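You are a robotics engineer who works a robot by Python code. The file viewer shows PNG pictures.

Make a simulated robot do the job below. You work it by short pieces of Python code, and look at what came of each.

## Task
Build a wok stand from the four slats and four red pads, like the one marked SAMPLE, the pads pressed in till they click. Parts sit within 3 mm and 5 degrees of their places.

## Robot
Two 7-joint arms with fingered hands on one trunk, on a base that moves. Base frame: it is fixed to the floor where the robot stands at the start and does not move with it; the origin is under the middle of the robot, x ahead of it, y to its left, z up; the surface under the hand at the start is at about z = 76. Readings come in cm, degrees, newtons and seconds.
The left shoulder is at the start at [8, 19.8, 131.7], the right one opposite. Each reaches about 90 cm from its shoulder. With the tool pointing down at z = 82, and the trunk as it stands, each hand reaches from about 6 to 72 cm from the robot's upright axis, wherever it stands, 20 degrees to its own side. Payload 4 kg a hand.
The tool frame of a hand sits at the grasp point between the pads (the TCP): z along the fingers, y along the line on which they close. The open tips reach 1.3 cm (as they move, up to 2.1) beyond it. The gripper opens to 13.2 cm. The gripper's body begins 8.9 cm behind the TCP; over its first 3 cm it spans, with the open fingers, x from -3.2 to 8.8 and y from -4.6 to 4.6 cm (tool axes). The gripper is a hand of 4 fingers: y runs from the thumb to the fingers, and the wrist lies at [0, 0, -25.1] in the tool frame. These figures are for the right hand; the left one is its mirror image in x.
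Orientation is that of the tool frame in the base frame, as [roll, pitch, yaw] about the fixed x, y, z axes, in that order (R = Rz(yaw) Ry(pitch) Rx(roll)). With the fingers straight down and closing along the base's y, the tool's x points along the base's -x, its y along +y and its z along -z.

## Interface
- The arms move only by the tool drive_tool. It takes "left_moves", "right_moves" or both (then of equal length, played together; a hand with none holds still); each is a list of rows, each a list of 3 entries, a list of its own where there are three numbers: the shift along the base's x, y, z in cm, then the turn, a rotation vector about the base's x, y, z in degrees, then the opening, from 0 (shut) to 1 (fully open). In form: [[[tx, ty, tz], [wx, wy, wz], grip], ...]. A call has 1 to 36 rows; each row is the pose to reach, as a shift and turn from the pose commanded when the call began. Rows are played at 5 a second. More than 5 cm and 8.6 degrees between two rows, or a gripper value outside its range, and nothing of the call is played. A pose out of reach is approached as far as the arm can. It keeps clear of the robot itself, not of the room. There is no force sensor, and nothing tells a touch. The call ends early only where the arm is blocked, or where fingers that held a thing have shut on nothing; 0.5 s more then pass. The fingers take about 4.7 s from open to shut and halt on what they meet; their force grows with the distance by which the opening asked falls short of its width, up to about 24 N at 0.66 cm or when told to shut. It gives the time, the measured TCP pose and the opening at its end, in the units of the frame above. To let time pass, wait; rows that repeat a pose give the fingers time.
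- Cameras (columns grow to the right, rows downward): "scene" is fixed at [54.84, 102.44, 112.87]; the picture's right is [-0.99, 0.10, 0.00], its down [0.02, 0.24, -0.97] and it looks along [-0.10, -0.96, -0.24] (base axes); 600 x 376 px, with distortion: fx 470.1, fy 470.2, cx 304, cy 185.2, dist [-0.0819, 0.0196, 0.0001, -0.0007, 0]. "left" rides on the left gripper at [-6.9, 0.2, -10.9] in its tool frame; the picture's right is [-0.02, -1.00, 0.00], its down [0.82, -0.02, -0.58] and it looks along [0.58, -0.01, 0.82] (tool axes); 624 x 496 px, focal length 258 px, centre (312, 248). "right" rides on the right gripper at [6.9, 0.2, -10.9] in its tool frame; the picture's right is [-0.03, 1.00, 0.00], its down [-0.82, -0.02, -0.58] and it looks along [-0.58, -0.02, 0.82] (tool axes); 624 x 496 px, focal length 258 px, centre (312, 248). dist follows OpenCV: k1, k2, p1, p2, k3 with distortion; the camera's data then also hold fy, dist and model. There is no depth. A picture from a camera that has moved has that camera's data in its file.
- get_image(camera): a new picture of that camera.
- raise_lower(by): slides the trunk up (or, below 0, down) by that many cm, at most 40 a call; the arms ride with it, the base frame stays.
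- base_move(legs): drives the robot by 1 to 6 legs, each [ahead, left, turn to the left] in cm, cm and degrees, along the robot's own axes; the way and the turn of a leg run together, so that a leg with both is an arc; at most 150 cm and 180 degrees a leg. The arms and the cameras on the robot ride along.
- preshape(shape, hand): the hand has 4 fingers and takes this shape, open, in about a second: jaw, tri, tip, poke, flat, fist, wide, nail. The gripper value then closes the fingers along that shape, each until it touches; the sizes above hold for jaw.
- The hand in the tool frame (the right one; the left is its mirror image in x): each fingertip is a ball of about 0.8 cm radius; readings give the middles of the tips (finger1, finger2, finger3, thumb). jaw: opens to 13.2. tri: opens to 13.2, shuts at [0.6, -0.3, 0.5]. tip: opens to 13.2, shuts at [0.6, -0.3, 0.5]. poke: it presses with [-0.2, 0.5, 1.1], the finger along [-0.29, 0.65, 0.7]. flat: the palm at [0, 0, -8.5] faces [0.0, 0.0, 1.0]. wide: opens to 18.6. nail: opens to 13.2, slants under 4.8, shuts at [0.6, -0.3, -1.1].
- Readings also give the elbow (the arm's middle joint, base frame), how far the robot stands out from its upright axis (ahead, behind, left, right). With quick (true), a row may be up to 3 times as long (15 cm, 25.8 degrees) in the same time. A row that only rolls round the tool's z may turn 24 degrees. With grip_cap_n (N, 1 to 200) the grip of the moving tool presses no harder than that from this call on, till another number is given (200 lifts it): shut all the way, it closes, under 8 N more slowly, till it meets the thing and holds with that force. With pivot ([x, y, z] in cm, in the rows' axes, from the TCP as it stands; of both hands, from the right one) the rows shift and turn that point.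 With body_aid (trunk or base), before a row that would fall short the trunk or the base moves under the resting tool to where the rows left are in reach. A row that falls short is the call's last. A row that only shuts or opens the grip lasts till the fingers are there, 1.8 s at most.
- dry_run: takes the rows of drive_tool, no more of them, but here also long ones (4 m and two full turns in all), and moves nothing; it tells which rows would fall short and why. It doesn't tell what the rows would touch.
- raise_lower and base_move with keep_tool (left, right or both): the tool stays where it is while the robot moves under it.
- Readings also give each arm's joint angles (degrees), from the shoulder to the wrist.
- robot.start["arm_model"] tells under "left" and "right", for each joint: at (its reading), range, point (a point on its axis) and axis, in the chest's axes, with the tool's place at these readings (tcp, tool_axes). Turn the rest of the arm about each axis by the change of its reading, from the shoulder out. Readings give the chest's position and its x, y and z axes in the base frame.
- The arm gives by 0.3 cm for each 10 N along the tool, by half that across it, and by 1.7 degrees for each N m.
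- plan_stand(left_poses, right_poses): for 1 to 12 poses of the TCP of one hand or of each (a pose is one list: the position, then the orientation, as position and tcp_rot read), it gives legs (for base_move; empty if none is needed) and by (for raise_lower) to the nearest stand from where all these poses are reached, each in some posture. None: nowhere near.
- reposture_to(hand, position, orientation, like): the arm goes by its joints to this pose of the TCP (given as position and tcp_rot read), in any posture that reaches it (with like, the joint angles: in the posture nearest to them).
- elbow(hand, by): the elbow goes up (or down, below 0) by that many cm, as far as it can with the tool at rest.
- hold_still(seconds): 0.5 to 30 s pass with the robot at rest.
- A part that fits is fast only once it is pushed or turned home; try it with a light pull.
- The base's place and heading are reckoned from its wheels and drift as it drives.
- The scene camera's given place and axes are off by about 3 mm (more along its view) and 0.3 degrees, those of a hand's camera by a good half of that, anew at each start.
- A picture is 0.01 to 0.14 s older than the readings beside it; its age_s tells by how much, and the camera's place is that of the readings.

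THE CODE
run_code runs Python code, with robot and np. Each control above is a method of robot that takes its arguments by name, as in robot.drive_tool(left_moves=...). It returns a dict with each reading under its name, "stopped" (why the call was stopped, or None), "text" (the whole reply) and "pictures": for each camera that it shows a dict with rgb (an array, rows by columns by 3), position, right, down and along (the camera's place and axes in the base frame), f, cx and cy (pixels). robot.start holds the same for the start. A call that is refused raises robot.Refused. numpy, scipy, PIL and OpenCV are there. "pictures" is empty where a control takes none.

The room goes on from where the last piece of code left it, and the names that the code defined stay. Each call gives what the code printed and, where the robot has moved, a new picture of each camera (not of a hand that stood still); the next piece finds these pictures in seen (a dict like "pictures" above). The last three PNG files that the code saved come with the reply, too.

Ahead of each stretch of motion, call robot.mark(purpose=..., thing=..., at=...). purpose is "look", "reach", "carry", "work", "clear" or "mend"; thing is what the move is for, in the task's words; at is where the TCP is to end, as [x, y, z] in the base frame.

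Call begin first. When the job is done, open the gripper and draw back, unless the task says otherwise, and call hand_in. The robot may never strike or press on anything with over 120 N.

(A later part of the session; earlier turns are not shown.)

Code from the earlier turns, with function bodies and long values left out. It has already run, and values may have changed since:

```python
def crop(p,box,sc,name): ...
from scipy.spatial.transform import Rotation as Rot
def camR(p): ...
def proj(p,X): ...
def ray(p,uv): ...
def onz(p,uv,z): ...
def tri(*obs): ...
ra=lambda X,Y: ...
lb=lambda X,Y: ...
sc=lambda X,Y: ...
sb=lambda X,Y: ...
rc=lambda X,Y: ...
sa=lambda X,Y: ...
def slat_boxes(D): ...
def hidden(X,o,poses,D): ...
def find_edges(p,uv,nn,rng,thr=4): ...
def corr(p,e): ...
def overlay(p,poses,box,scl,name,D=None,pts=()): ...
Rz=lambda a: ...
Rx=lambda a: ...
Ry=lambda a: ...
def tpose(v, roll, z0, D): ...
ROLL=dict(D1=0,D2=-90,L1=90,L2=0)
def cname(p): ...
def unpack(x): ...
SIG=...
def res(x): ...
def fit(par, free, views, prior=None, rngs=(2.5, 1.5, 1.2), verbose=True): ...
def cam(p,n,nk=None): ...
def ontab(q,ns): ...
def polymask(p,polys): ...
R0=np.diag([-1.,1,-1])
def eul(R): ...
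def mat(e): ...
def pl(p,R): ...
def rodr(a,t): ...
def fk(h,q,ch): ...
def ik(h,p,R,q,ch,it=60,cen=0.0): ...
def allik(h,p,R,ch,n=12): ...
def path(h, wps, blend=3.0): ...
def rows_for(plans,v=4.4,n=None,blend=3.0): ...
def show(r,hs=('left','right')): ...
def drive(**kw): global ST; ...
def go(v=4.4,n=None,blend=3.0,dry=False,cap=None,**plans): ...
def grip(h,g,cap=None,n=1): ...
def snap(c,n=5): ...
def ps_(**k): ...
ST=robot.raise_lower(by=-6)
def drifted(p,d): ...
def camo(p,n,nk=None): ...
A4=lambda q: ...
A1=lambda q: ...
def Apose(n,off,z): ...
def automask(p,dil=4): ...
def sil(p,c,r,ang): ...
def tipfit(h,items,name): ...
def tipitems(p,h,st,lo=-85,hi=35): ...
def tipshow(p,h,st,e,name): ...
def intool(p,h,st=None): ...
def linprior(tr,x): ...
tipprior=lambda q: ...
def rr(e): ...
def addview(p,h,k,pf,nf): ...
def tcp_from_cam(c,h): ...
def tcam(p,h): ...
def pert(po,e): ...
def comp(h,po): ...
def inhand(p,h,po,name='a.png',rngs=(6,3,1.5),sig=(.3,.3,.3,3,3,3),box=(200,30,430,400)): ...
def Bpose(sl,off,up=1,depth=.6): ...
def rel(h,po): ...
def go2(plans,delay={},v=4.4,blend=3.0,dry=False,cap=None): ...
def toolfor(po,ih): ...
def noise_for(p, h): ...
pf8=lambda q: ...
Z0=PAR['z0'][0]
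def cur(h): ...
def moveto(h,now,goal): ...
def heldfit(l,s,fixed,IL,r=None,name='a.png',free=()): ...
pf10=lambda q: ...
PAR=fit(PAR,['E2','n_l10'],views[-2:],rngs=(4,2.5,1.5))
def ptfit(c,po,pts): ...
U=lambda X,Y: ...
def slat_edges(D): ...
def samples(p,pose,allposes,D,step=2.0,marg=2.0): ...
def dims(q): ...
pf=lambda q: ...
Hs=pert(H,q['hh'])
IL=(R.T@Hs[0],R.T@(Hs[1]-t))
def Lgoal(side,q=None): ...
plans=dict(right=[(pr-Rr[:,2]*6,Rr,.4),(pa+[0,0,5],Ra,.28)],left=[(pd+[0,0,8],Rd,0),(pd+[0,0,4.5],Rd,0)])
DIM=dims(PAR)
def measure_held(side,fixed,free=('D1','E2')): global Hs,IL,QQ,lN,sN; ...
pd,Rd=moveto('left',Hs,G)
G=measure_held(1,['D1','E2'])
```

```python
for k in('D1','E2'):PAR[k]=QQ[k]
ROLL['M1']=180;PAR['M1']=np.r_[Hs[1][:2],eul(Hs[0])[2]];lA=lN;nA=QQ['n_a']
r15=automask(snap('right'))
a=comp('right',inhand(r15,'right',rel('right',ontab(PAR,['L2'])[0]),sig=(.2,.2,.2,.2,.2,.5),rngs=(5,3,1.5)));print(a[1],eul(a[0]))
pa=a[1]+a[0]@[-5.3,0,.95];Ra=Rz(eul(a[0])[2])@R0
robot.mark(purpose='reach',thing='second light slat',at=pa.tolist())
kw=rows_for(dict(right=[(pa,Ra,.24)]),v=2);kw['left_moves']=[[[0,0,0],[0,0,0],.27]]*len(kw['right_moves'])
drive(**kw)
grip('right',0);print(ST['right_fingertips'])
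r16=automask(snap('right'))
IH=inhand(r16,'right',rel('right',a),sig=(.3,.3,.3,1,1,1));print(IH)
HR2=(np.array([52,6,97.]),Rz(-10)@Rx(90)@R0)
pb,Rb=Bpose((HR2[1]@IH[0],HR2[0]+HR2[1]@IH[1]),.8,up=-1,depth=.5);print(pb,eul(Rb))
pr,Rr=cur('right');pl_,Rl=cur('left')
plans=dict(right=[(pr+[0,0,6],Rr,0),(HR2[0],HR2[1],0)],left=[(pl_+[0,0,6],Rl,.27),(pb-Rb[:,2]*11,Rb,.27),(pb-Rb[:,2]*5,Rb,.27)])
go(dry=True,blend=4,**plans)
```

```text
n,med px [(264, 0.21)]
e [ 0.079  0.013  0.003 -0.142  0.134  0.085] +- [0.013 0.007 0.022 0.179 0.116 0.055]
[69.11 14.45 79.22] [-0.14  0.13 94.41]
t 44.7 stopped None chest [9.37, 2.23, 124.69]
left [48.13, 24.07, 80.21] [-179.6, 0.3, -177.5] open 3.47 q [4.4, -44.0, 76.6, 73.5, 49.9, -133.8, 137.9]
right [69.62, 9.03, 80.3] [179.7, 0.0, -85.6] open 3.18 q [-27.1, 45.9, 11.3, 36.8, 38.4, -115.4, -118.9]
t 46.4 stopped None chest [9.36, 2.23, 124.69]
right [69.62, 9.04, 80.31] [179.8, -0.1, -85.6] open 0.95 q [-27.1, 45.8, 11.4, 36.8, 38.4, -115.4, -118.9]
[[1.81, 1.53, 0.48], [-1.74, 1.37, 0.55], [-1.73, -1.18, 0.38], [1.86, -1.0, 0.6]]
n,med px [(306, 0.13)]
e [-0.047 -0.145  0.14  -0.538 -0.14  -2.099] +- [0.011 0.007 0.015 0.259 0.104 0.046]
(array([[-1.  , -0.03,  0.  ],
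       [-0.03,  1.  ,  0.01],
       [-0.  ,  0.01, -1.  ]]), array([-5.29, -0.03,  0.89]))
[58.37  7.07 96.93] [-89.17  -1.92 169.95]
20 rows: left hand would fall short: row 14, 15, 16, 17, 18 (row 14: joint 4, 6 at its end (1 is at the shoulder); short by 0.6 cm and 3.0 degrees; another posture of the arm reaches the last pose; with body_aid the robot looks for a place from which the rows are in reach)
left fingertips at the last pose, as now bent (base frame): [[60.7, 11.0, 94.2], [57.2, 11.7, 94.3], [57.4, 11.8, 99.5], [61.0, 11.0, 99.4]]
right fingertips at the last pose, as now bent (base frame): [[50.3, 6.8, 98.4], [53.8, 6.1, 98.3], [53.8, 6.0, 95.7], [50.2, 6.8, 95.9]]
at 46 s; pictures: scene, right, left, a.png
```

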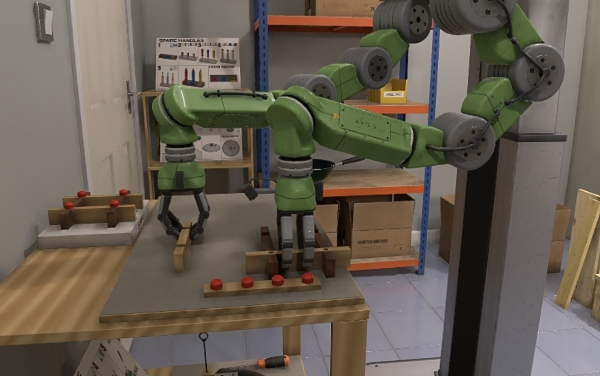

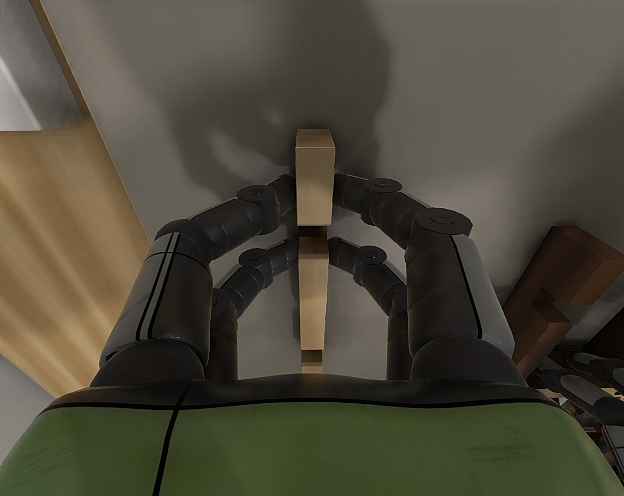

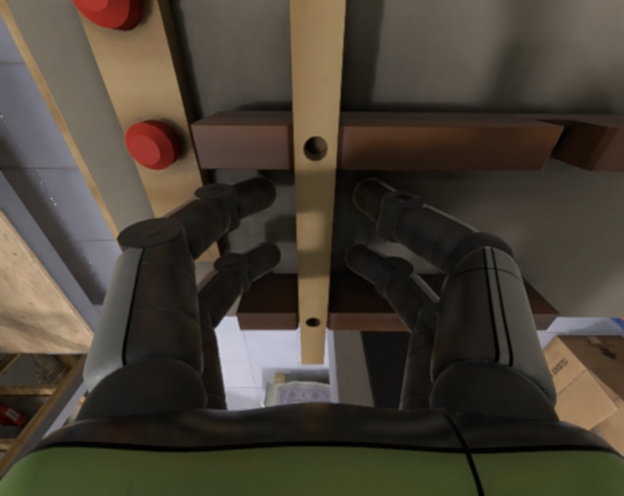

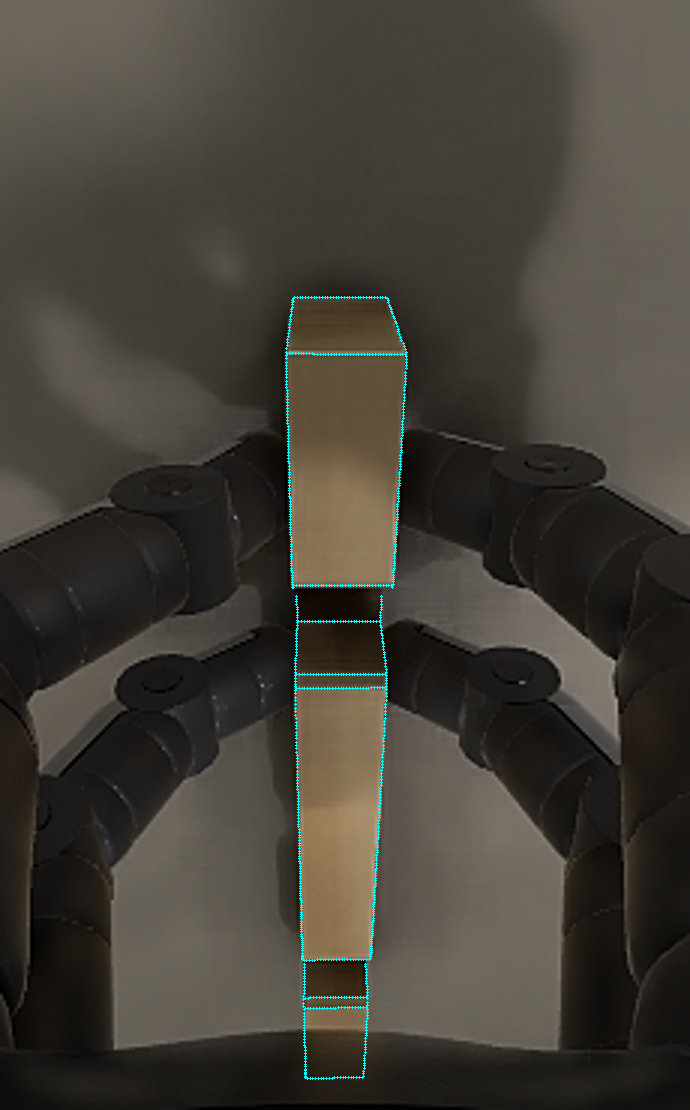

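```python
def mk(pos,yaw):
    global HR2,pb,Rb
    HR2=(np.array(pos,float),Rz(yaw)@Rx(90)@R0)
    pb,Rb=Bpose((HR2[1]@IH[0],HR2[0]+HR2[1]@IH[1]),.8,up=-1,depth=.5)
    return dict(right=[(pr+[0,0,6],Rr,0),(HR2[0],HR2[1],0)],left=[(pl_+[0,0,6],Rl,.27),(pb-Rb[:,2]*10,Rb,.27),(pb-Rb[:,2]*5,Rb,.27)])
for pos,yaw in(([49,3,95],0),([48,3,94],-4),([50,2,93],3)):
    plans=mk(pos,yaw);print(pos,yaw);go(dry=True,blend=4,**plans)
    ch=ST['chest position']
    print([s for s in allik('left',pb,Rb,ch,10) if s[1][5]<0],[s for s in allik('right',*HR2,ch,10) if s[1][5]<0])
```

```text
[49, 3, 95] 0
19 rows: every row is in reach
left fingertips at the last pose, as now bent (base frame): [[56.7, 9.5, 92.2], [53.1, 9.6, 92.3], [53.3, 9.6, 97.5], [57.0, 9.5, 97.4]]
right fingertips at the last pose, as now bent (base frame): [[47.2, 3.5, 96.4], [50.8, 3.5, 96.3], [50.8, 3.4, 93.7], [47.1, 3.5, 93.9]]
[(23, array([  13.,  -22.,   72.,   35.,  136., -129.,  133.]))] [(32, array([   8.,  -29.,   51.,   73.,  132., -121.,  -43.]))]
[48, 3, 94] -4
20 rows: every row is in reach
left fingertips at the last pose, as now bent (base frame): [[56.2, 8.9, 91.2], [52.6, 9.3, 91.3], [52.7, 9.3, 96.5], [56.4, 9.0, 96.4]]
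right fingertips at the last pose, as now bent (base frame): [[46.2, 3.6, 95.4], [49.8, 3.3, 95.3], [49.8, 3.2, 92.7], [46.1, 3.6, 92.9]]
[] [(35, array([   9.,  -23.,   29.,   93.,  129., -116.,  -42.]))]
[50, 2, 93] 3
19 rows: every row is in reach
left fingertips at the last pose, as now bent (base frame): [[57.4, 8.9, 90.2], [53.8, 8.8, 90.3], [53.9, 8.9, 95.5], [57.6, 8.9, 95.4]]
right fingertips at the last pose, as now bent (base frame): [[48.1, 2.4, 94.4], [51.7, 2.6, 94.3], [51.8, 2.5, 91.7], [48.1, 2.4, 91.9]]
[(27, array([  12.,  -22.,   68.,   36.,  132., -122.,  127.]))] [(29, array([   9.,  -28.,   60.,   55.,  135., -128.,  -46.]))]
at 46 s; pictures: scene
```

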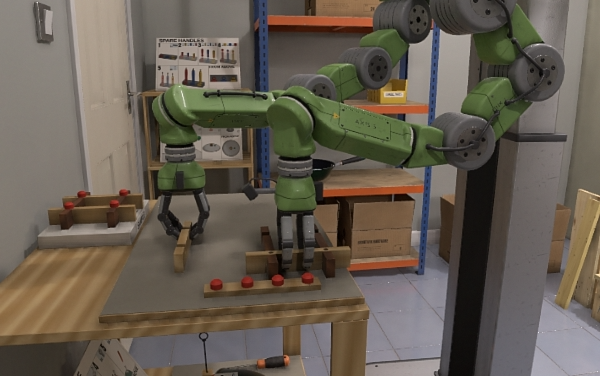

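```python
plans=mk([49,3,95],0);kw=rows_for(plans,4.2,None,4)
HP=np.array([[x,y,z] for x in(-3.5,0,3.5) for y in(-5.5,0,5.5) for z in(1.3,-3,-7,-12,-18,-25)]+[[-9,0,-11],[-7,0,-9]])
SP=np.array([[l,0,h] for l in np.linspace(-9.5,9.5,20) for h in(-1.8,1.8)])@IH[0].T+IH[1]
def rowpose(h,row,c): return c[0]+row[0],Rot.from_rotvec(np.radians(row[1])).as_matrix()@c[1]
dd=[]
for a,b in zip(kw['left_moves'],kw['right_moves']):
    (p1,Ra_),(p2,Rb_)=rowpose('left',a,(pl_,Rl)),rowpose('right',b,(pr,Rr))
    dd.append(np.linalg.norm((HP@Ra_.T+p1)[:,None]-(SP@Rb_.T+p2)[None],axis=2).min())
print(np.round(dd,1));assert min(dd)>2.5 and robot.dry_run(**kw)['text'].startswith('every')
robot.mark(purpose='carry',thing='second light slat, to the left hand to turn its notches down',at=HR2[0].tolist())
drive(**kw)
r17=automask(snap('right',3));l17=automask(snap('left',3))
IH=inhand(r17,'right',IH,rngs=(4,2,1.5),sig=(.3,.3,.3,1,1,1));print(IH)
sl=inhand(l17,'left',rel('left',comp('right',IH)),'b.png',sig=(.2,.2,.2,.5,.3,.5),rngs=(5,3,1.5));print(sl)
```

```text
[15.3 14.9 14.5 13.7 13.1 12.4 11.1  9.9  8.9  8.   7.3  6.8  6.6  6.7  6.8  6.7  6.8  5.2  3.9  3.2]
t 48.5 stopped stopped in row 4 (left hand): the arm was blocked (arm near the robot's body); the commanded pose is now the measured one chest [9.35, 2.13, 124.7]
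left [48.37, 23.93, 84.88] [-178.3, 0.4, -177.4] open 3.45 q [5.2, -47.5, 87.1, 71.4, 58.1, -143.2, 144.4]
right [69.23, 8.95, 85.71] [178.8, 1.4, -87.0] open 0.91 q [-26.3, 41.9, 22.4, 37.5, 47.5, -128.0, -110.6]

n,med px [(304, 0.21)]
e [ 0.008 -0.011 -0.007 -0.462 -0.061 -0.069] +- [0.012 0.007 0.015 0.269 0.109 0.048]
(array([[-1.  , -0.03,  0.  ],
       [-0.03,  1.  ,  0.02],
       [-0.  ,  0.02, -1.  ]]), array([-5.3 , -0.04,  0.89]))
n,med px []
e [0. 0. 0. 0. 0. 0.] +- [0.2 0.2 0.2 0.5 0.3 0.5]
(array([[-0.03,  1.  , -0.01],
       [ 1.  ,  0.03, -0.06],
       [-0.06, -0.01, -1.  ]]), array([-20.19, -10.61,   0.61]))
at 48 s; pictures: scene, right, left, a.png, b.png
```

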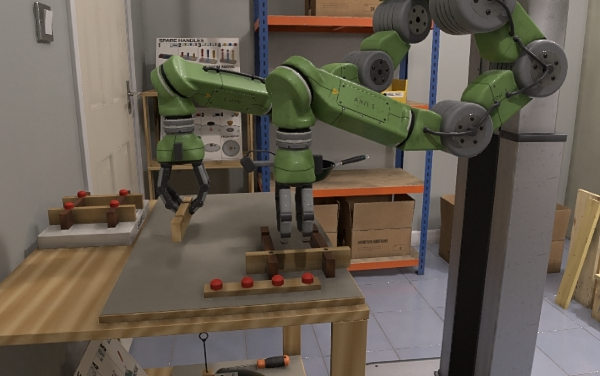

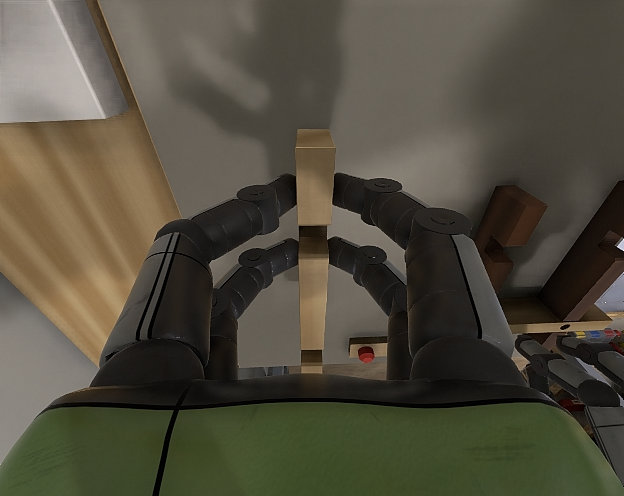

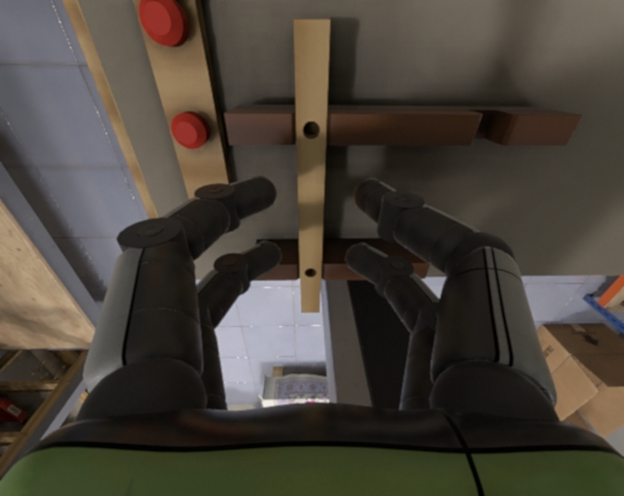

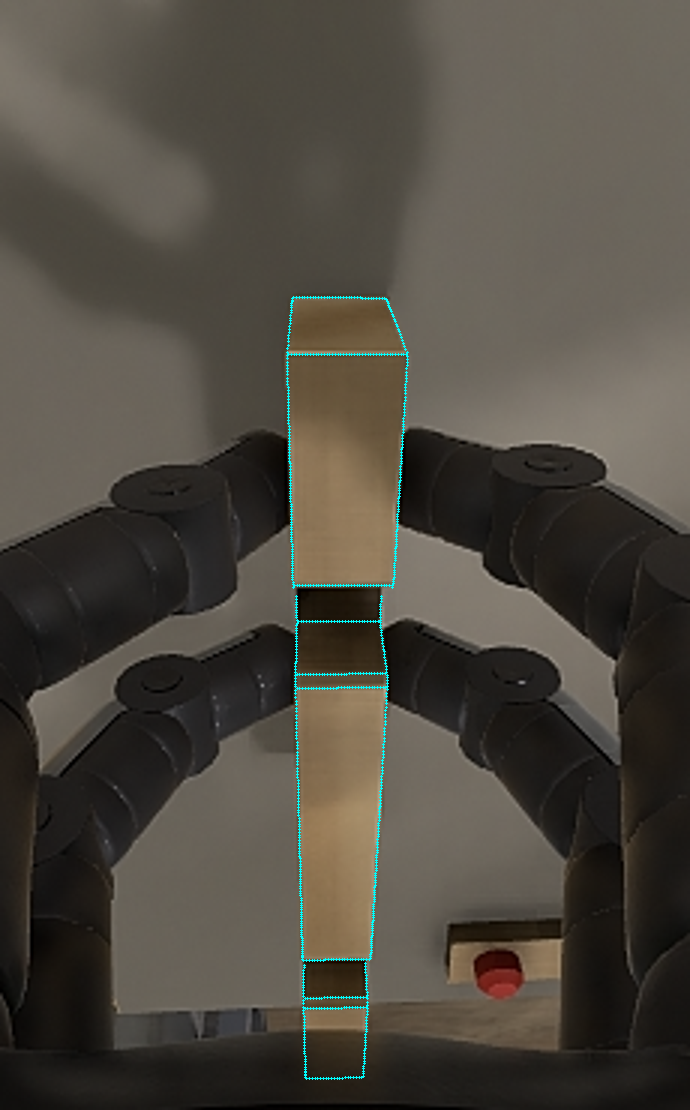

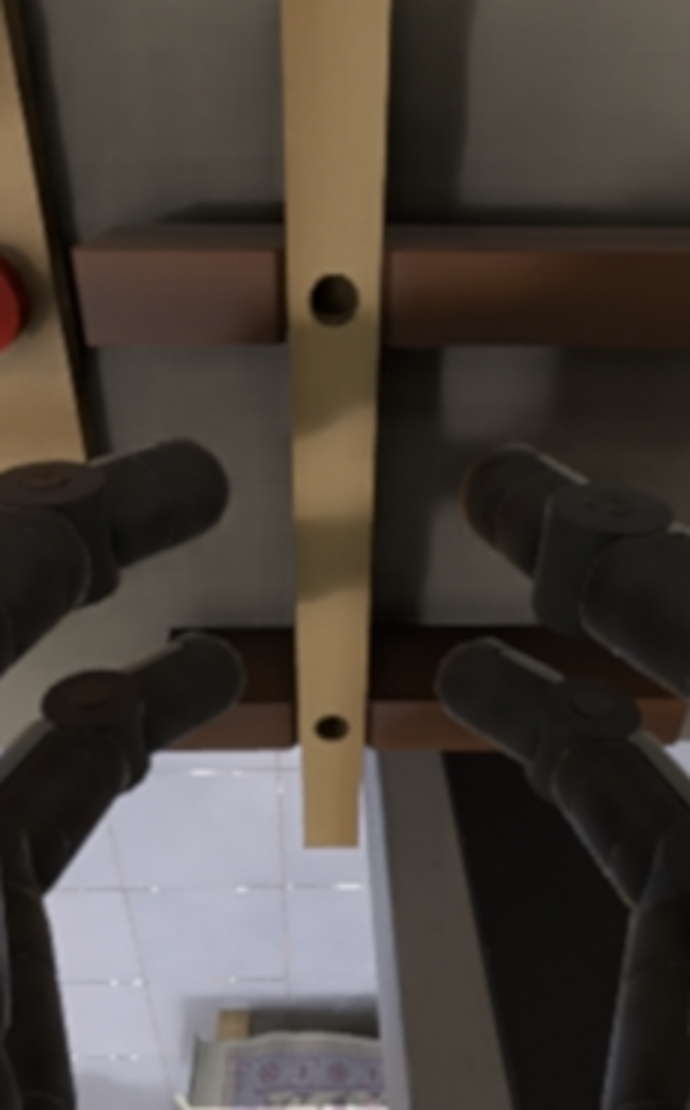

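```python
lB=l17
robot.mark(purpose='carry',thing='second light slat, stepping back to give the left arm room',at=(cur('right')[0]-[7,0,0]).tolist())
ST=robot.base_move(legs=[[-7,0,0]],keep_tool='left');show(ST);print(ST['robot x, y, heading'])
l18=automask(snap('left'));r18=automask(snap('right'))
pr,Rr=cur('right');pl_,Rl=cur('left')
def mk(pos,yaw):
    global HR2,pb,Rb
    HR2=(np.array(pos,float),Rz(yaw)@Rx(90)@R0)
    pb,Rb=Bpose((HR2[1]@IH[0],HR2[0]+HR2[1]@IH[1]),.8,up=-1,depth=.5)
    return dict(right=[(HR2[0],HR2[1],0)],left=[(pb-Rb[:,2]*10,Rb,.27),(pb-Rb[:,2]*5,Rb,.27)])
for pos,yaw in(([44,2,94],2),([46,1,94],4)):
    plans=mk(pos,yaw);kw=rows_for(plans,4.2,None,4);print(pos,yaw,robot.dry_run(**kw)['text'])
    for h,c in(('left',(pl_,Rl)),('right',(pr,Rr))):
        qq=np.array(ST[h+'_joint angles']);out=[]
        for row in kw[h+'_moves']:
            qq,e=ik(h,*rowpose(h,row,c),qq,ST['chest position']);out.append(qq.round())
        print(h,np.array(out)[2::3])
```

```text
t 50.7 stopped None chest [2.54, 2.11, 124.73]
left [48.43, 23.98, 84.91] [-178.4, 0.4, -177.4] open 3.45 q [4.3, -28.3, 83.5, 54.6, 56.2, -140.8, 143.4]
right [62.28, 8.73, 85.49] [178.8, 1.5, -87.2] open 0.89 q [-26.3, 42.0, 22.3, 37.5, 47.5, -127.9, -110.7]
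[2.2, 2.3, -0.3]
[44, 2, 94] 2 every row is in reach
left fingertips at the last pose, as now bent (base frame): [[51.4, 8.9, 91.3], [47.8, 8.8, 91.4], [48.0, 9.0, 96.6], [51.7, 9.0, 96.5]]
right fingertips at the last pose, as now bent (base frame): [[42.1, 2.4, 95.6], [45.7, 2.5, 95.5], [45.7, 2.4, 92.9], [42.1, 2.4, 93.0]]
left [[  11.  -27.   87.   49.   71. -141.  142.]
 [  18.  -25.   89.   39.   90. -142.  140.]
 [  23.  -21.   88.   29.  107. -143.  139.]
 [  26.  -16.   84.   18.  124. -144.  137.]
 [  25.  -11.   77.   10.  141. -147.  135.]
 [  18.  -16.   78.   14.  138. -135.  128.]]
right [[ -21.   37.   31.   33.   65. -135.  -98.]
 [ -14.   28.   45.   26.   87. -141.  -83.]
 [  -7.   15.   58.   21.  104. -141.  -72.]
 [   0.   -2.   71.   20.  118. -138.  -64.]
 [   6.  -22.   81.   24.  128. -131.  -59.]
 [   9.  -35.   86.   28.  132. -125.  -57.]]
[46, 1, 94] 4 every row is in reach
left fingertips at the last pose, as now bent (base frame): [[53.2, 8.1, 91.3], [49.6, 8.0, 91.4], [49.8, 8.1, 96.6], [53.4, 8.3, 96.5]]
right fingertips at the last pose, as now bent (base frame): [[44.1, 1.3, 95.6], [47.7, 1.6, 95.5], [47.7, 1.5, 92.9], [44.1, 1.3, 93.0]]
left [[  10.  -27.   86.   49.   70. -141.  142.]
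 [  18.  -24.   88.   40.   89. -141.  140.]
 [  23.  -20.   86.   30.  106. -140.  138.]
 [  25.  -15.   81.   22.  122. -140.  135.]
 [  24.  -10.   74.   14.  138. -140.  133.]
 [  17.  -14.   74.   18.  135. -129.  126.]]
right [[ -21.   39.   30.   32.   65. -135.  -99.]
 [ -13.   31.   42.   25.   86. -140.  -85.]
 [  -6.   20.   55.   18.  104. -141.  -74.]
 [   1.    5.   68.   14.  118. -139.  -65.]
 [   7.  -14.   80.   15.  129. -134.  -59.]
 [  10.  -26.   86.   17.  134. -130.  -57.]]
at 51 s; pictures: scene, right
```

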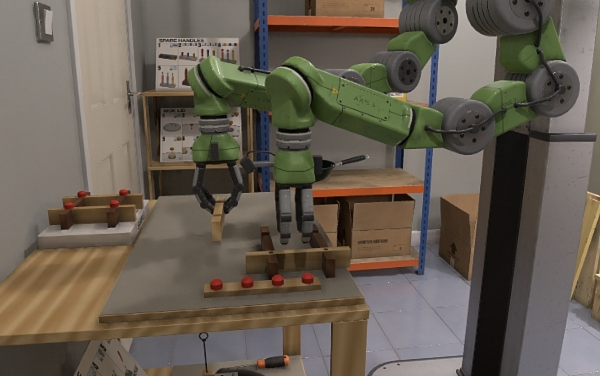

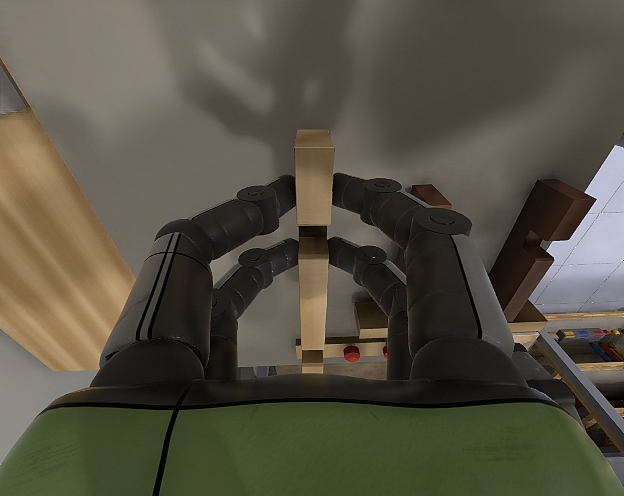

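```python
plans=mk([45,1.5,94],4);kw=rows_for(plans,4.2,None,4)
HPl=np.array([[x,y,z] for x in(-3.5,0,3.5) for y in(-6,-3,0,3,6) for z in(-3,-5,-7,-9,-12,-15,-18,-21,-25)]+[[x,y,1.3] for x in(-2.6,0,2.6) for y in(-3.4,3.4)]+[[x,y,z] for x in(-9,-6) for y in(-2,2) for z in(-9,-13)])
HPr=HPl*[-1,1,1]
def clear(kw):
    d1=[];d2=[];zz=[];cl_,cr_=cur('left'),cur('right')
    for a,b in zip(kw['left_moves'],kw['right_moves']):
        (p1,Ra_),(p2,Rb_)=rowpose('left',a,cl_),rowpose('right',b,cr_);A=(HPl@Ra_.T+p1)[:,None]
        d1.append(np.linalg.norm(A-(SP@Rb_.T+p2)[None],axis=2).min());d2.append(np.linalg.norm(A-(HPr@Rb_.T+p2)[None],axis=2).min());zz.append(min(A[...,2].min(),(SP@Rb_.T+p2)[:,2].min()))
    print(np.round(d1,1),np.round(d2,1),np.round(zz,1),sep='\n');return min(d1),min(d2),min(zz)
c=clear(kw);assert c[0]>2.5 and c[1]>2 and c[2]>82 and robot.dry_run(**kw)['text'].startswith('every')
robot.mark(purpose='carry',thing='second light slat, to the left hand to turn its notches down',at=HR2[0].tolist())
drive(**kw)
r19=automask(snap('right',3));l19=automask(snap('left',3))
IH=inhand(r19,'right',IH,rngs=(4,2,1.5),sig=(.3,.3,.3,1,1,1));print(IH)
sl=inhand(l19,'left',rel('left',comp('right',IH)),'b.png',sig=(.15,.2,.15,.5,.3,.5),rngs=(5,3,1.5));print(sl)
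```

```text
[8.2 7.7 7.2 7.1 7.4 7.5 7.  6.5 6.2 5.9 5.9 6.  6.3 6.8 7.4 6.2 5.1 4.6]
[7.1 6.9 6.8 6.9 7.2 7.3 7.  6.8 6.8 6.9 7.  7.2 7.6 8.  8.4 6.9 5.4 4.6]
[82.8 83.1 83.4 83.9 84.4 84.9 85.4 85.8 86.3 86.8 86.8 86.9 87.  87.1 87.4 87.  87.1 87.1]
t 55.4 stopped None chest [2.24, 1.98, 124.82]
left [50.57, 9.16, 93.96] [-88.9, -1.8, -175.7] open 3.45 q [18.1, -17.3, 74.8, 21.8, 136.0, -130.7, 128.4]
right [44.94, 1.49, 93.95] [90.2, -0.1, -176.0] open 0.9 q [9.0, -29.3, 84.0, 24.5, 133.9, -129.1, -54.5]
n,med px [(265, 0.26)]
e [ 0.002 -0.026 -0.018  0.199 -0.243 -0.016] +- [0.019 0.008 0.021 0.288 0.155 0.051]
(array([[-1.  , -0.03,  0.01],
       [-0.03,  1.  ,  0.02],
       [-0.01,  0.02, -1.  ]]), array([-5.3 , -0.07,  0.91]))
n,med px [(86, 0.53)]
e [-0.194 -0.072  0.156 -0.018  0.37  -0.098] +- [0.023 0.019 0.05  0.495 0.247 0.116]
(array([[-1., -0.,  0.],
       [ 0., -1.,  0.],
       [ 0.,  0.,  1.]]), array([0.94, 0.12, 6.38]))
at 55 s; pictures: scene, right, left, a.png, b.png
```

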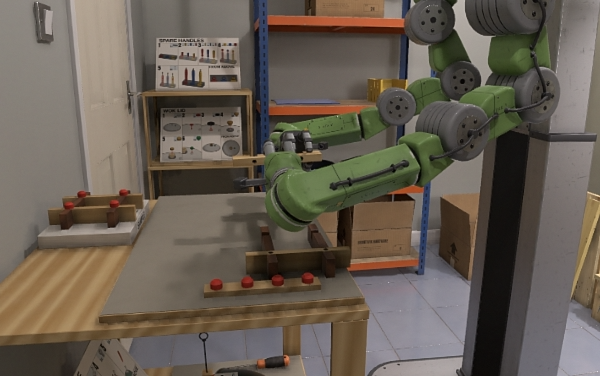

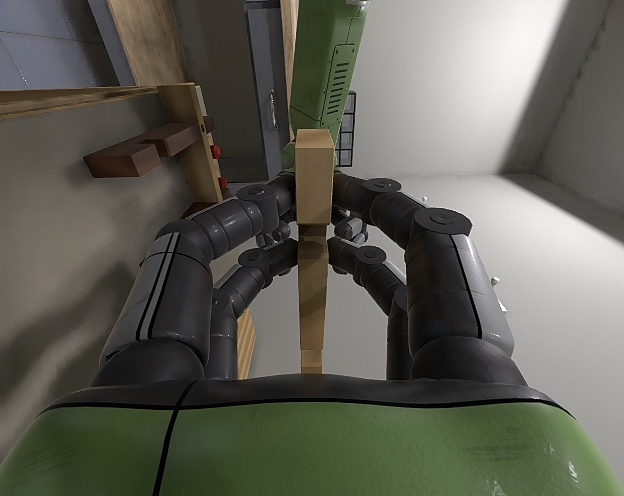

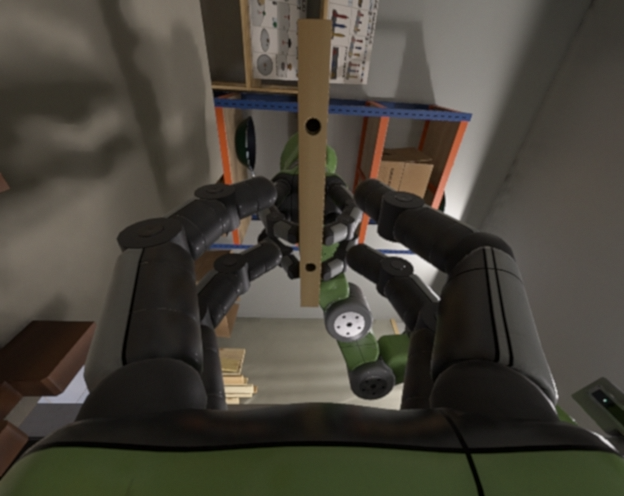

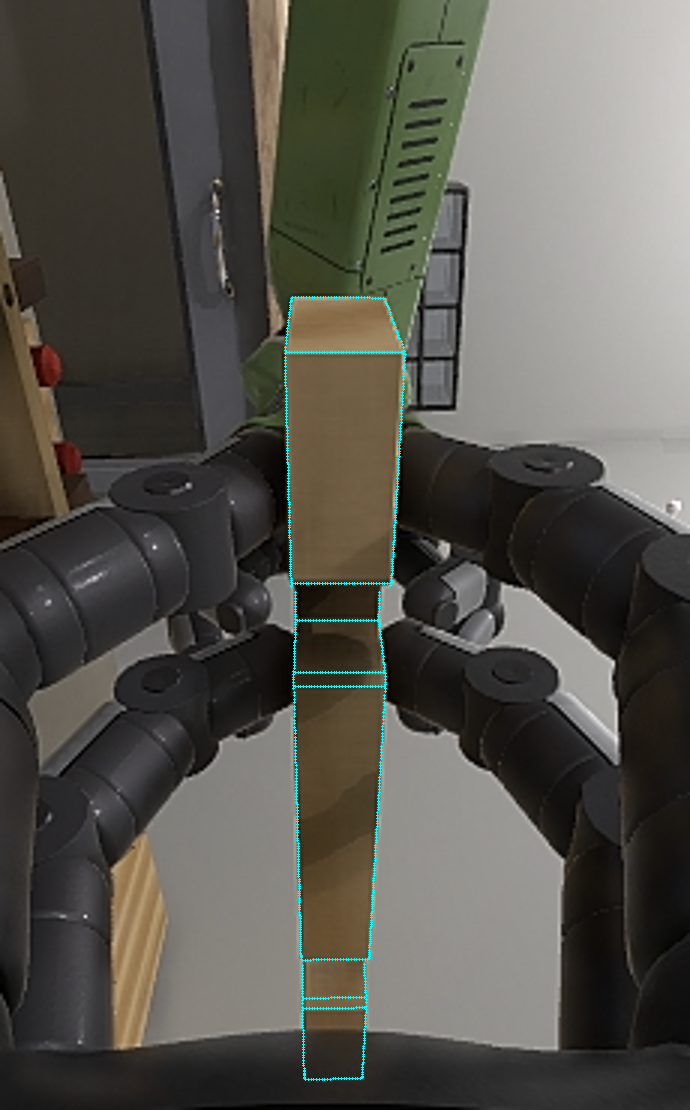

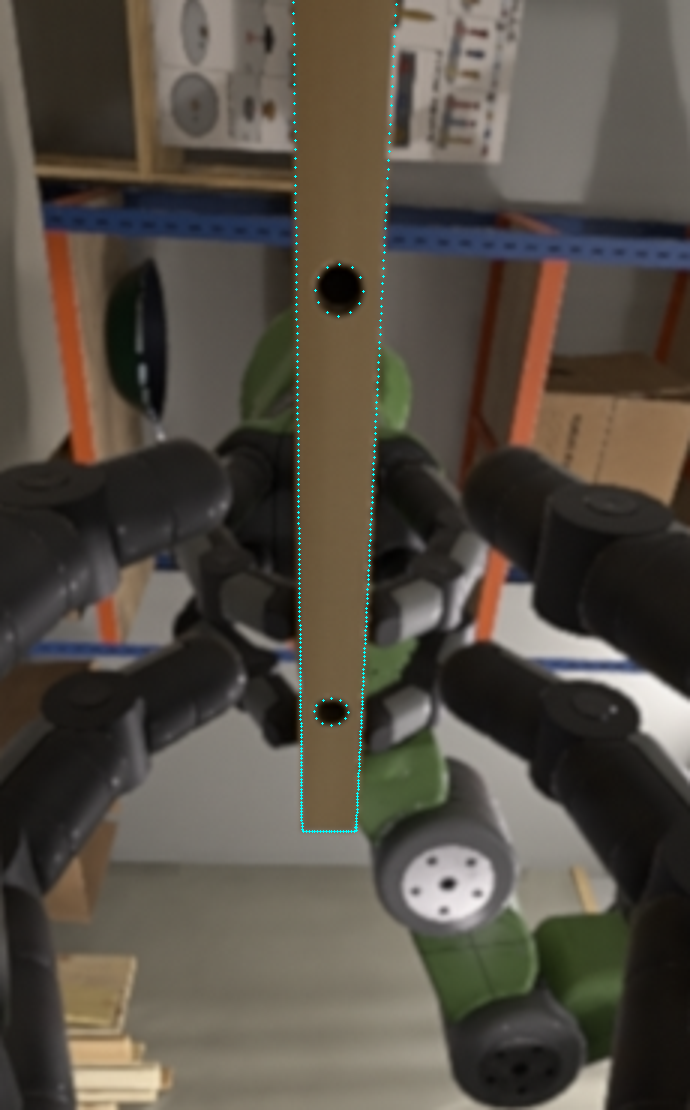

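```python
pb,Rb=Bpose(comp('left',sl),.7,up=-1,depth=.6)
robot.mark(purpose='reach',thing='second light slat in the right hand',at=pb.tolist())
go(left=[(pb,Rb,.24)],v=2.5);assert not ST['stopped']
l20=automask(snap('left',3));sl=inhand(l20,'left',rel('left',comp('right',IH)),'b.png',sig=(.15,.2,.15,.5,.3,.5),rngs=(7,4,2,1.5));print(sl)
assert abs(sl[1][1])<.3 and abs(sl[1][2]-1.2)<.4
grip('left',0);assert .7<ST['left_opening']<1.5
robot.mark(purpose='clear',thing='second light slat, handed to the left hand',at=list(ST['right_position']))
grip('right',.28)
l21=automask(snap('left'));r21=automask(snap('right'))
IL=inhand(l21,'left',sl,'b.png',sig=(.15,.2,.1,.5,.3,1),rngs=(4,2,1.5));print(IL[1],eul(IL[0]))
a=inhand(r21,'right',IH,sig=(.3,.3,.3,1,1,1),rngs=(5,3,1.5));b=rel('left',comp('right',a));print(b[1],eul(b[0]))
```

```text
t 56.7 stopped None chest [2.22, 1.96, 124.82]
left [50.57, 3.97, 93.75] [-88.8, -2.1, -176.4] open 3.16 q [10.8, -20.6, 75.4, 25.2, 130.7, -119.8, 122.9]
n,med px [(97, 0.42)]
e [-0.068 -0.254  0.131 -0.033  0.179  0.027] +- [0.02  0.017 0.036 0.487 0.203 0.08 ]
(array([[-1.,  0.,  0.],
       [-0., -1.,  0.],
       [ 0.,  0.,  1.]]), array([ 0.59, -0.08,  1.22]))
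t 58.3 stopped None chest [2.23, 1.96, 124.82]
left [50.57, 3.93, 93.78] [-88.9, -2.0, -176.2] open 1.05 q [10.7, -20.8, 75.6, 25.3, 130.5, -119.5, 122.7]
t 59.8 stopped None chest [2.23, 1.96, 124.82]
right [44.95, 1.48, 93.98] [90.2, -0.1, -175.9] open 3.7 q [9.0, -29.2, 84.0, 24.5, 133.9, -129.2, -54.5]
n,med px [(89, 0.26)]
e [ 0.021 -0.09  -0.122  0.001 -0.271 -0.722] +- [0.019 0.017 0.034 0.488 0.194 0.076]
[0.56 0.01 1.1 ] [  0.03  -0.27 179.38]
n,med px [(227, 0.25)]
e [-0.042 -0.048  0.007  0.483 -0.365 -0.729] +- [0.021 0.009 0.023 0.325 0.169 0.05 ]
[ 0.55 -0.27  1.06] [  0.53  -0.59 179.36]
at 60 s; pictures: scene, right, left, b.png, a.png
```

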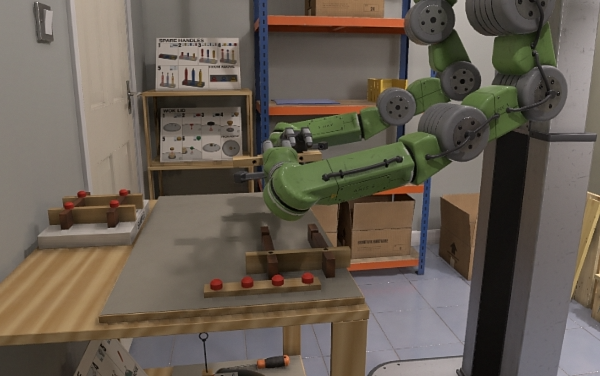

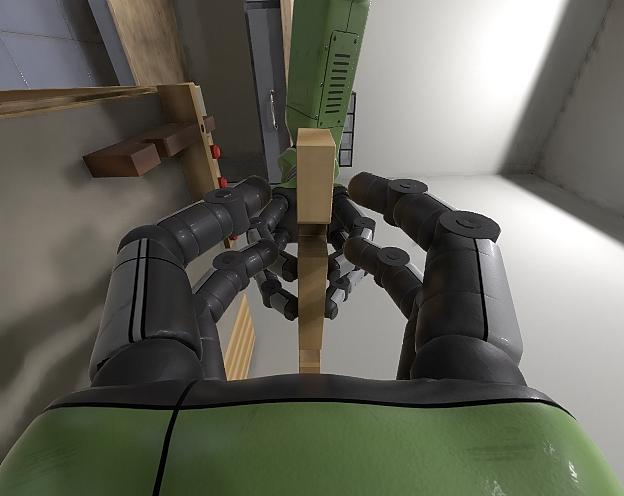

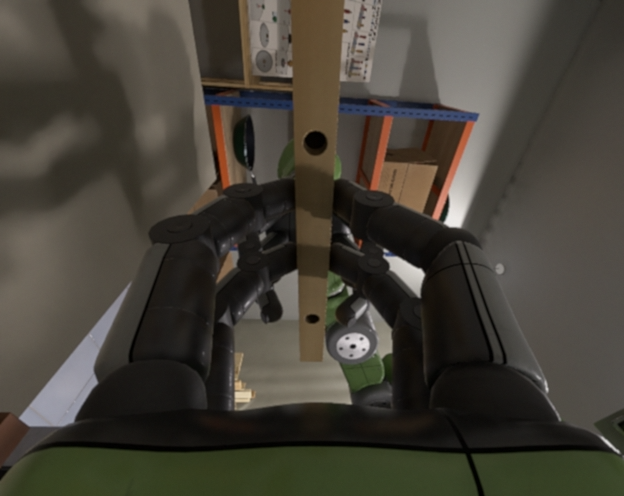

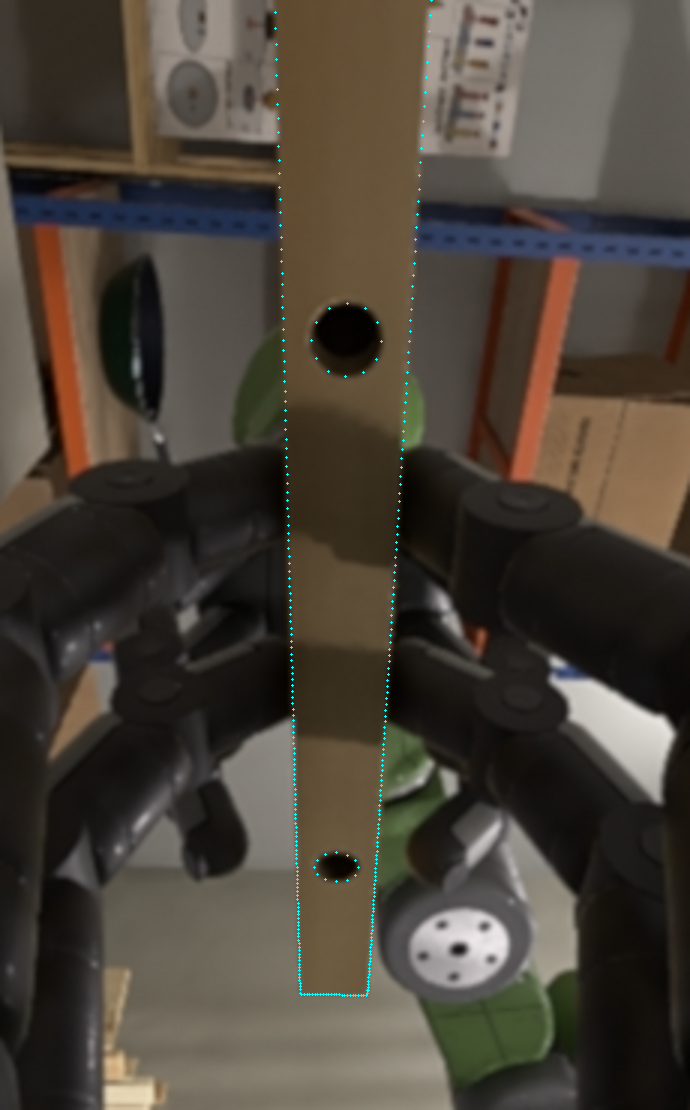

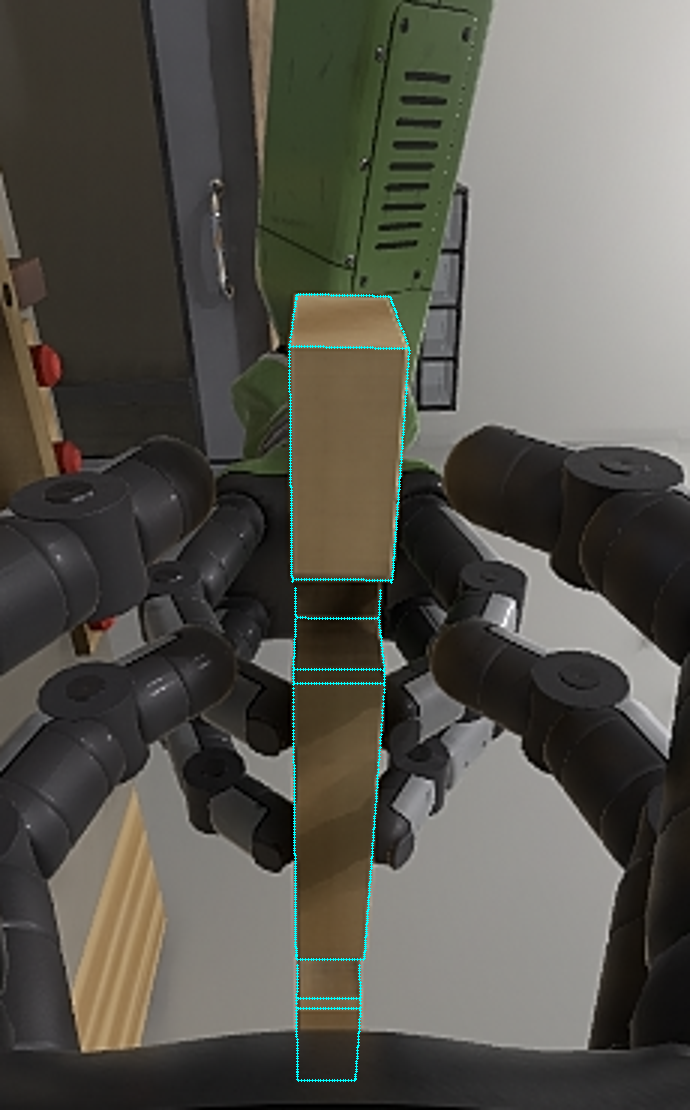

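```python
pd,Rd=toolfor(Lgoal(-1),IL);print(pd,eul(Rd))
pr,Rr=cur('right');pl_,Rl=cur('left')
plans=dict(right=[(pr-Rr[:,2]*3.5,Rr,.3),([50,-5,89.5],Rz(4)@Rx(68)@R0,.5)],left=[(pl_-Rl[:,2]*2.5,Rl,0),(pd+[0,0,7],Rd,0),(pd+[0,0,4.2],Rd,0)])
kw=go2(plans,v=dict(left=4.2,right=2.0),dry=True)
assert robot.dry_run(**kw)['text'].startswith('every')
robot.mark(purpose='carry',thing='second light slat, onto the dark slats',at=pd.tolist())
drive(**kw);assert not ST['stopped']
# the base moved: take up the small shift of the frame
l22=automask(snap('left'));H=comp('left',IL)
def shifted(v,d): return np.r_[(Rz(d[2])@np.r_[v[:2]-[48,19],0])[:2]+[48,19]+d[:2],v[2]+d[2]]
pf=lambda q:[tpose(shifted(PAR[n],q['dd']),ROLL[n],Z0,DIM) for n in('D1','E2','M1')]
q=fit(dict(PAR,dd=np.zeros(3),n_a=np.zeros(6),n_b=np.zeros(6)),['dd','n_a','n_b'],[(cam(l22,'left','n_a'),lambda q:pf(q)+[H],.5,3),(cam(l18,'left','n_b'),pf,.5,3)],rngs=(7,4,2,1.5));print(q['n_a'],q['n_b'])
overlay(corr(l22,PAR['left']+q['n_a']),pf(q)+[H],(0,0,624,390),2.2,'a.png');dd=q['dd']
```

```text
[48.63 13.97 80.32] [-179.97    0.27 -177.17]
16 rows: every row is in reach
left fingertips at the last pose, as now bent (base frame): [[50.3, 15.4, 84.2], [46.7, 15.3, 84.2], [46.8, 12.7, 84.3], [50.5, 13.0, 84.2]]
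right fingertips at the last pose, as now bent (base frame): [[48.0, -3.7, 91.7], [51.6, -3.5, 91.6], [51.7, -5.4, 86.8], [48.1, -5.7, 86.8]]
t 63.7 stopped None chest [2.34, 1.9, 124.42]
left [48.5, 13.88, 84.7] [179.7, -0.1, -177.0] open 1.05 q [-11.5, -28.1, 90.5, 43.6, 49.8, -134.6, 154.6]
right [49.84, -5.19, 89.42] [112.1, 0.0, -176.1] open 6.54 q [14.3, -15.3, 79.9, 22.1, 115.5, -133.8, -50.7]
n,med px [(564, 0.3), (712, 0.34)]
dd [ 0.049 -0.148 -0.016] +- [0.044 0.045 0.06 ]
[ 0.02  0.06 -0.03 -0.03  0.02 -0.06] [-0.02  0.04 -0.11  0.04 -0.01  0.06]
at 64 s; pictures: scene, right, left, a.png
```

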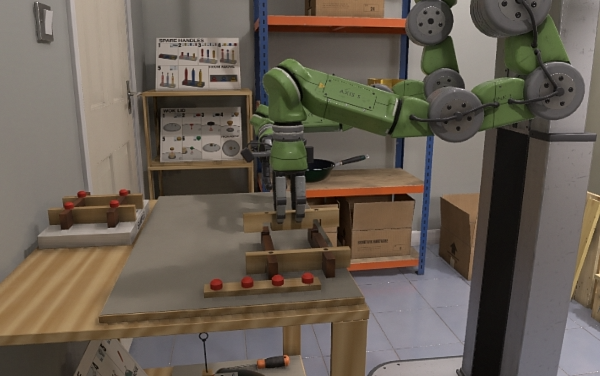

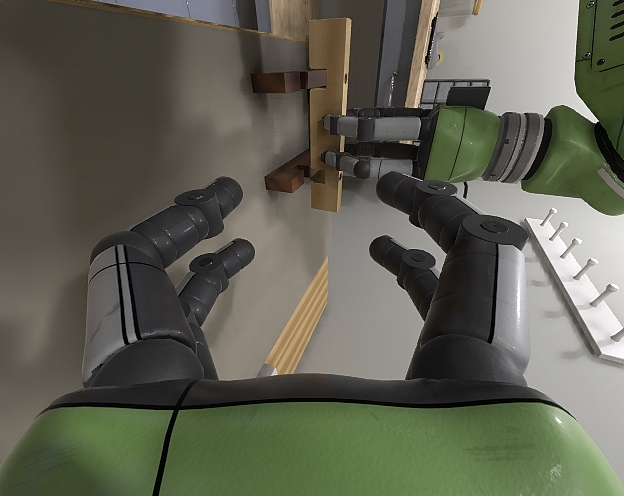

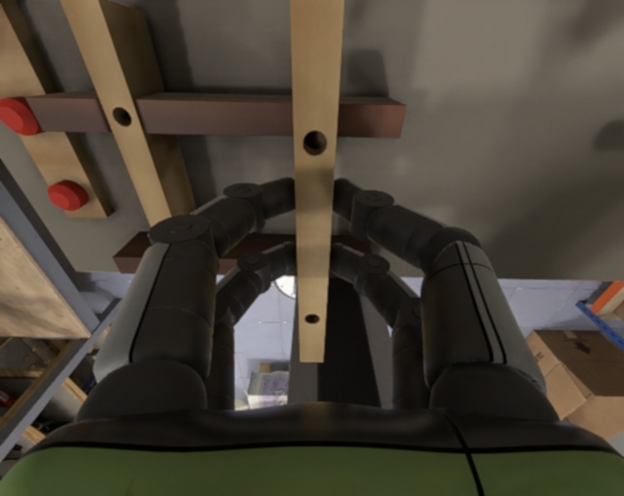

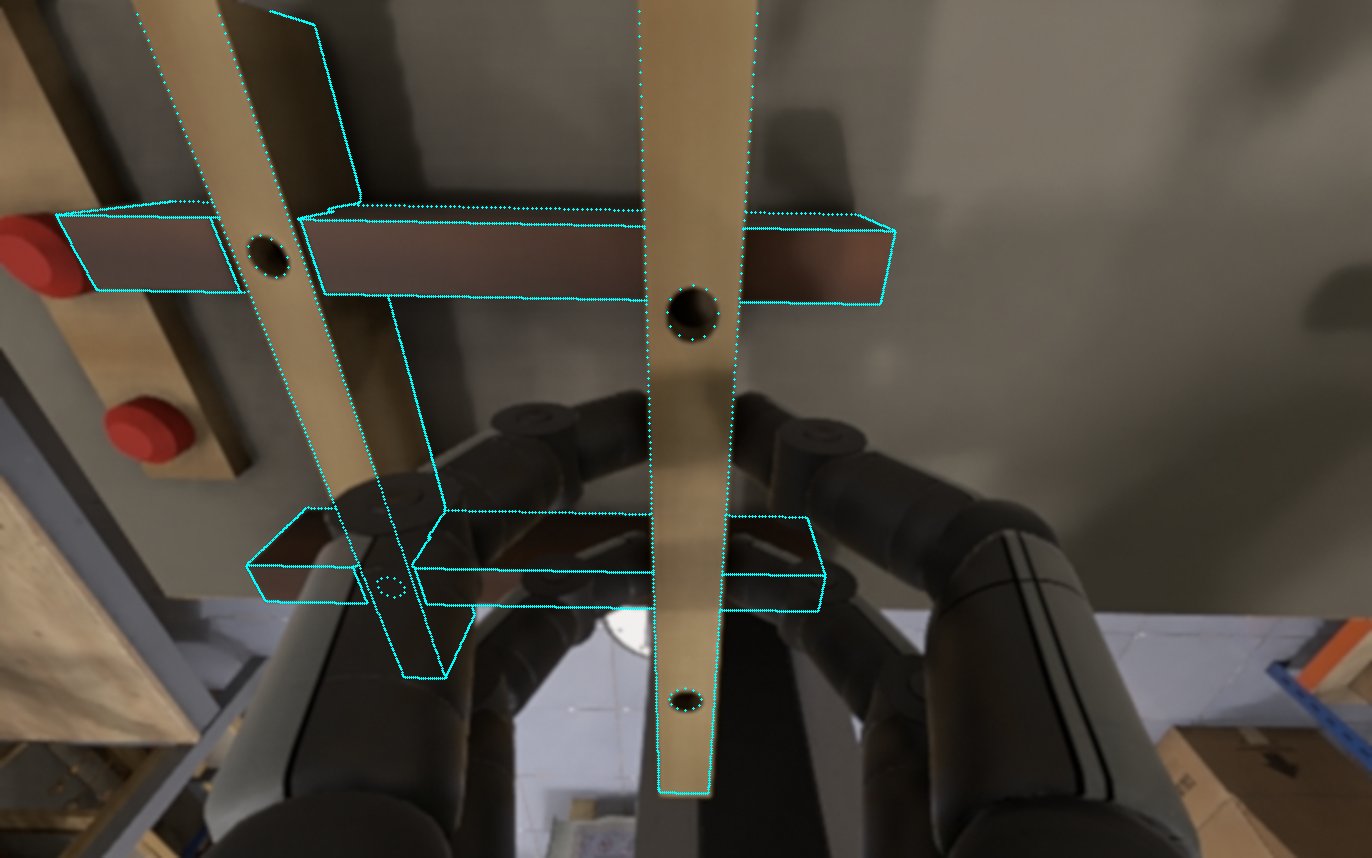

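```python
PAR0=dict(PAR)
for n in('D1','E2','M1'):PAR[n]=PAR[n]+[dd[0],dd[1],0]
PAR['drift']=PAR['drift']+[dd[0],dd[1],0]
def measure_held(side,fixed,free=('D1','E2')):
    global IL,Hs,QQ,lN,sN,rN
    lN=automask(snap('left'));sN=automask(snap('scene'),1);rN=automask(snap('right'),2)
    H=comp('left',IL);q=dict(PAR,hh=np.zeros(6),n_a=np.zeros(6),n_b=np.zeros(6));SIG['hh']=np.array([.15,.15,.15,.7,.5,.5])
    pf=lambda q:[pert(H,q['hh'])]+ontab(q,fixed);n=len(fixed)+1
    vs=[(cam(lN,'left','n_a'),pf,.5,n),(camo(sN,'scene'),pf,.3,n),(cam(rN,'right','n_b'),pf,.4,n)]
    q=fit(q,['hh','n_a','n_b'],vs,rngs=(5,3),verbose=False)
    q=fit(q,['hh','n_a','n_b']+list(free),vs,rngs=(2.5,1.5),prior=lambda q:np.concatenate([[0]]+[(q[k]-PAR[k])/[.04,.04,.15] for k in free]));print(q['n_a'],q['n_b'])
    t,R=tcp_from_cam(vs[0][0](q),'left');Hs=pert(H,q['hh']);IL=(R.T@Hs[0],R.T@(Hs[1]-t));print('in hand',IL[1],eul(IL[0]))
    G=Lgoal(side,q);print('off goal',Hs[1]-G[1],np.degrees(Rot.from_matrix(Hs[0]@G[0].T).as_rotvec()));QQ=q
    overlay(vs[2][0](q),pf(q),(220,5,380,225),5,'a.png');overlay(vs[1][0](q),pf(q),(225,200,365,290),8,'b.png');return G
G=measure_held(-1,['D1','E2','M1'],('D1','E2','M1'))
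assert np.abs((Hs[1]-G[1])[:2]).max()<.5
pd,Rd=moveto('left',Hs,G)
go(left=[(pd+[0,0,3.8],Rd,0),(pd+[0,0,2.2],Rd,0)],v=1,blend=.5)
G=measure_held(-1,['D1','E2','M1'],('D1','E2','M1'))
```

```text
n,med px [(681, 0.3), (364, 0.18), (457, 0.18)]
hh [-0.079  0.024  0.035  0.117 -0.64  -0.143] +- [0.01  0.021 0.009 0.469 0.074 0.083]
D1 [42.853 18.485 93.386] +- [0.008 0.019 0.053]
E2 [52.802 19.093 93.349] +- [0.008 0.017 0.049]
M1 [47.507 23.758  3.574] +- [0.009 0.017 0.092]
[ 0.04  0.05 -0.02 -0.03 -0.04 -0.05] [-0.07 -0.01 -0.04  0.05 -0.04  0.01]
in hand [0.61 0.02 1.18] [  0.09  -0.88 179.26]
off goal [-0.13  0.05  4.42] [0.28 0.95 0.29]
t 65.1 stopped None chest [2.33, 2.01, 124.14]
left [48.53, 14.0, 82.47] [179.8, 1.1, -177.6] open 1.05 q [-11.6, -28.0, 85.5, 47.4, 46.9, -130.5, 151.4]
n,med px [(746, 0.38), (344, 0.17), (431, 0.18)]
hh [-0.007  0.107 -0.029  0.206 -0.028 -0.007] +- [0.01  0.02  0.009 0.463 0.075 0.082]
D1 [42.853 18.51  93.447] +- [0.009 0.018 0.053]
E2 [52.799 19.111 93.341] +- [0.008 0.016 0.049]
M1 [47.509 23.772  3.433] +- [0.009 0.017 0.095]
[ 0.12  0.01 -0.02 -0.04 -0.04 -0.06] [-0.05  0.02 -0.09  0.08 -0.08 -0.02]
in hand [0.61 0.02 1.18] [  0.23  -0.87 179.28]
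off goal [0.04 0.06 2.13] [ 0.33 -0.16 -0.14]
at 65 s; pictures: scene, left, a.png, b.png
```

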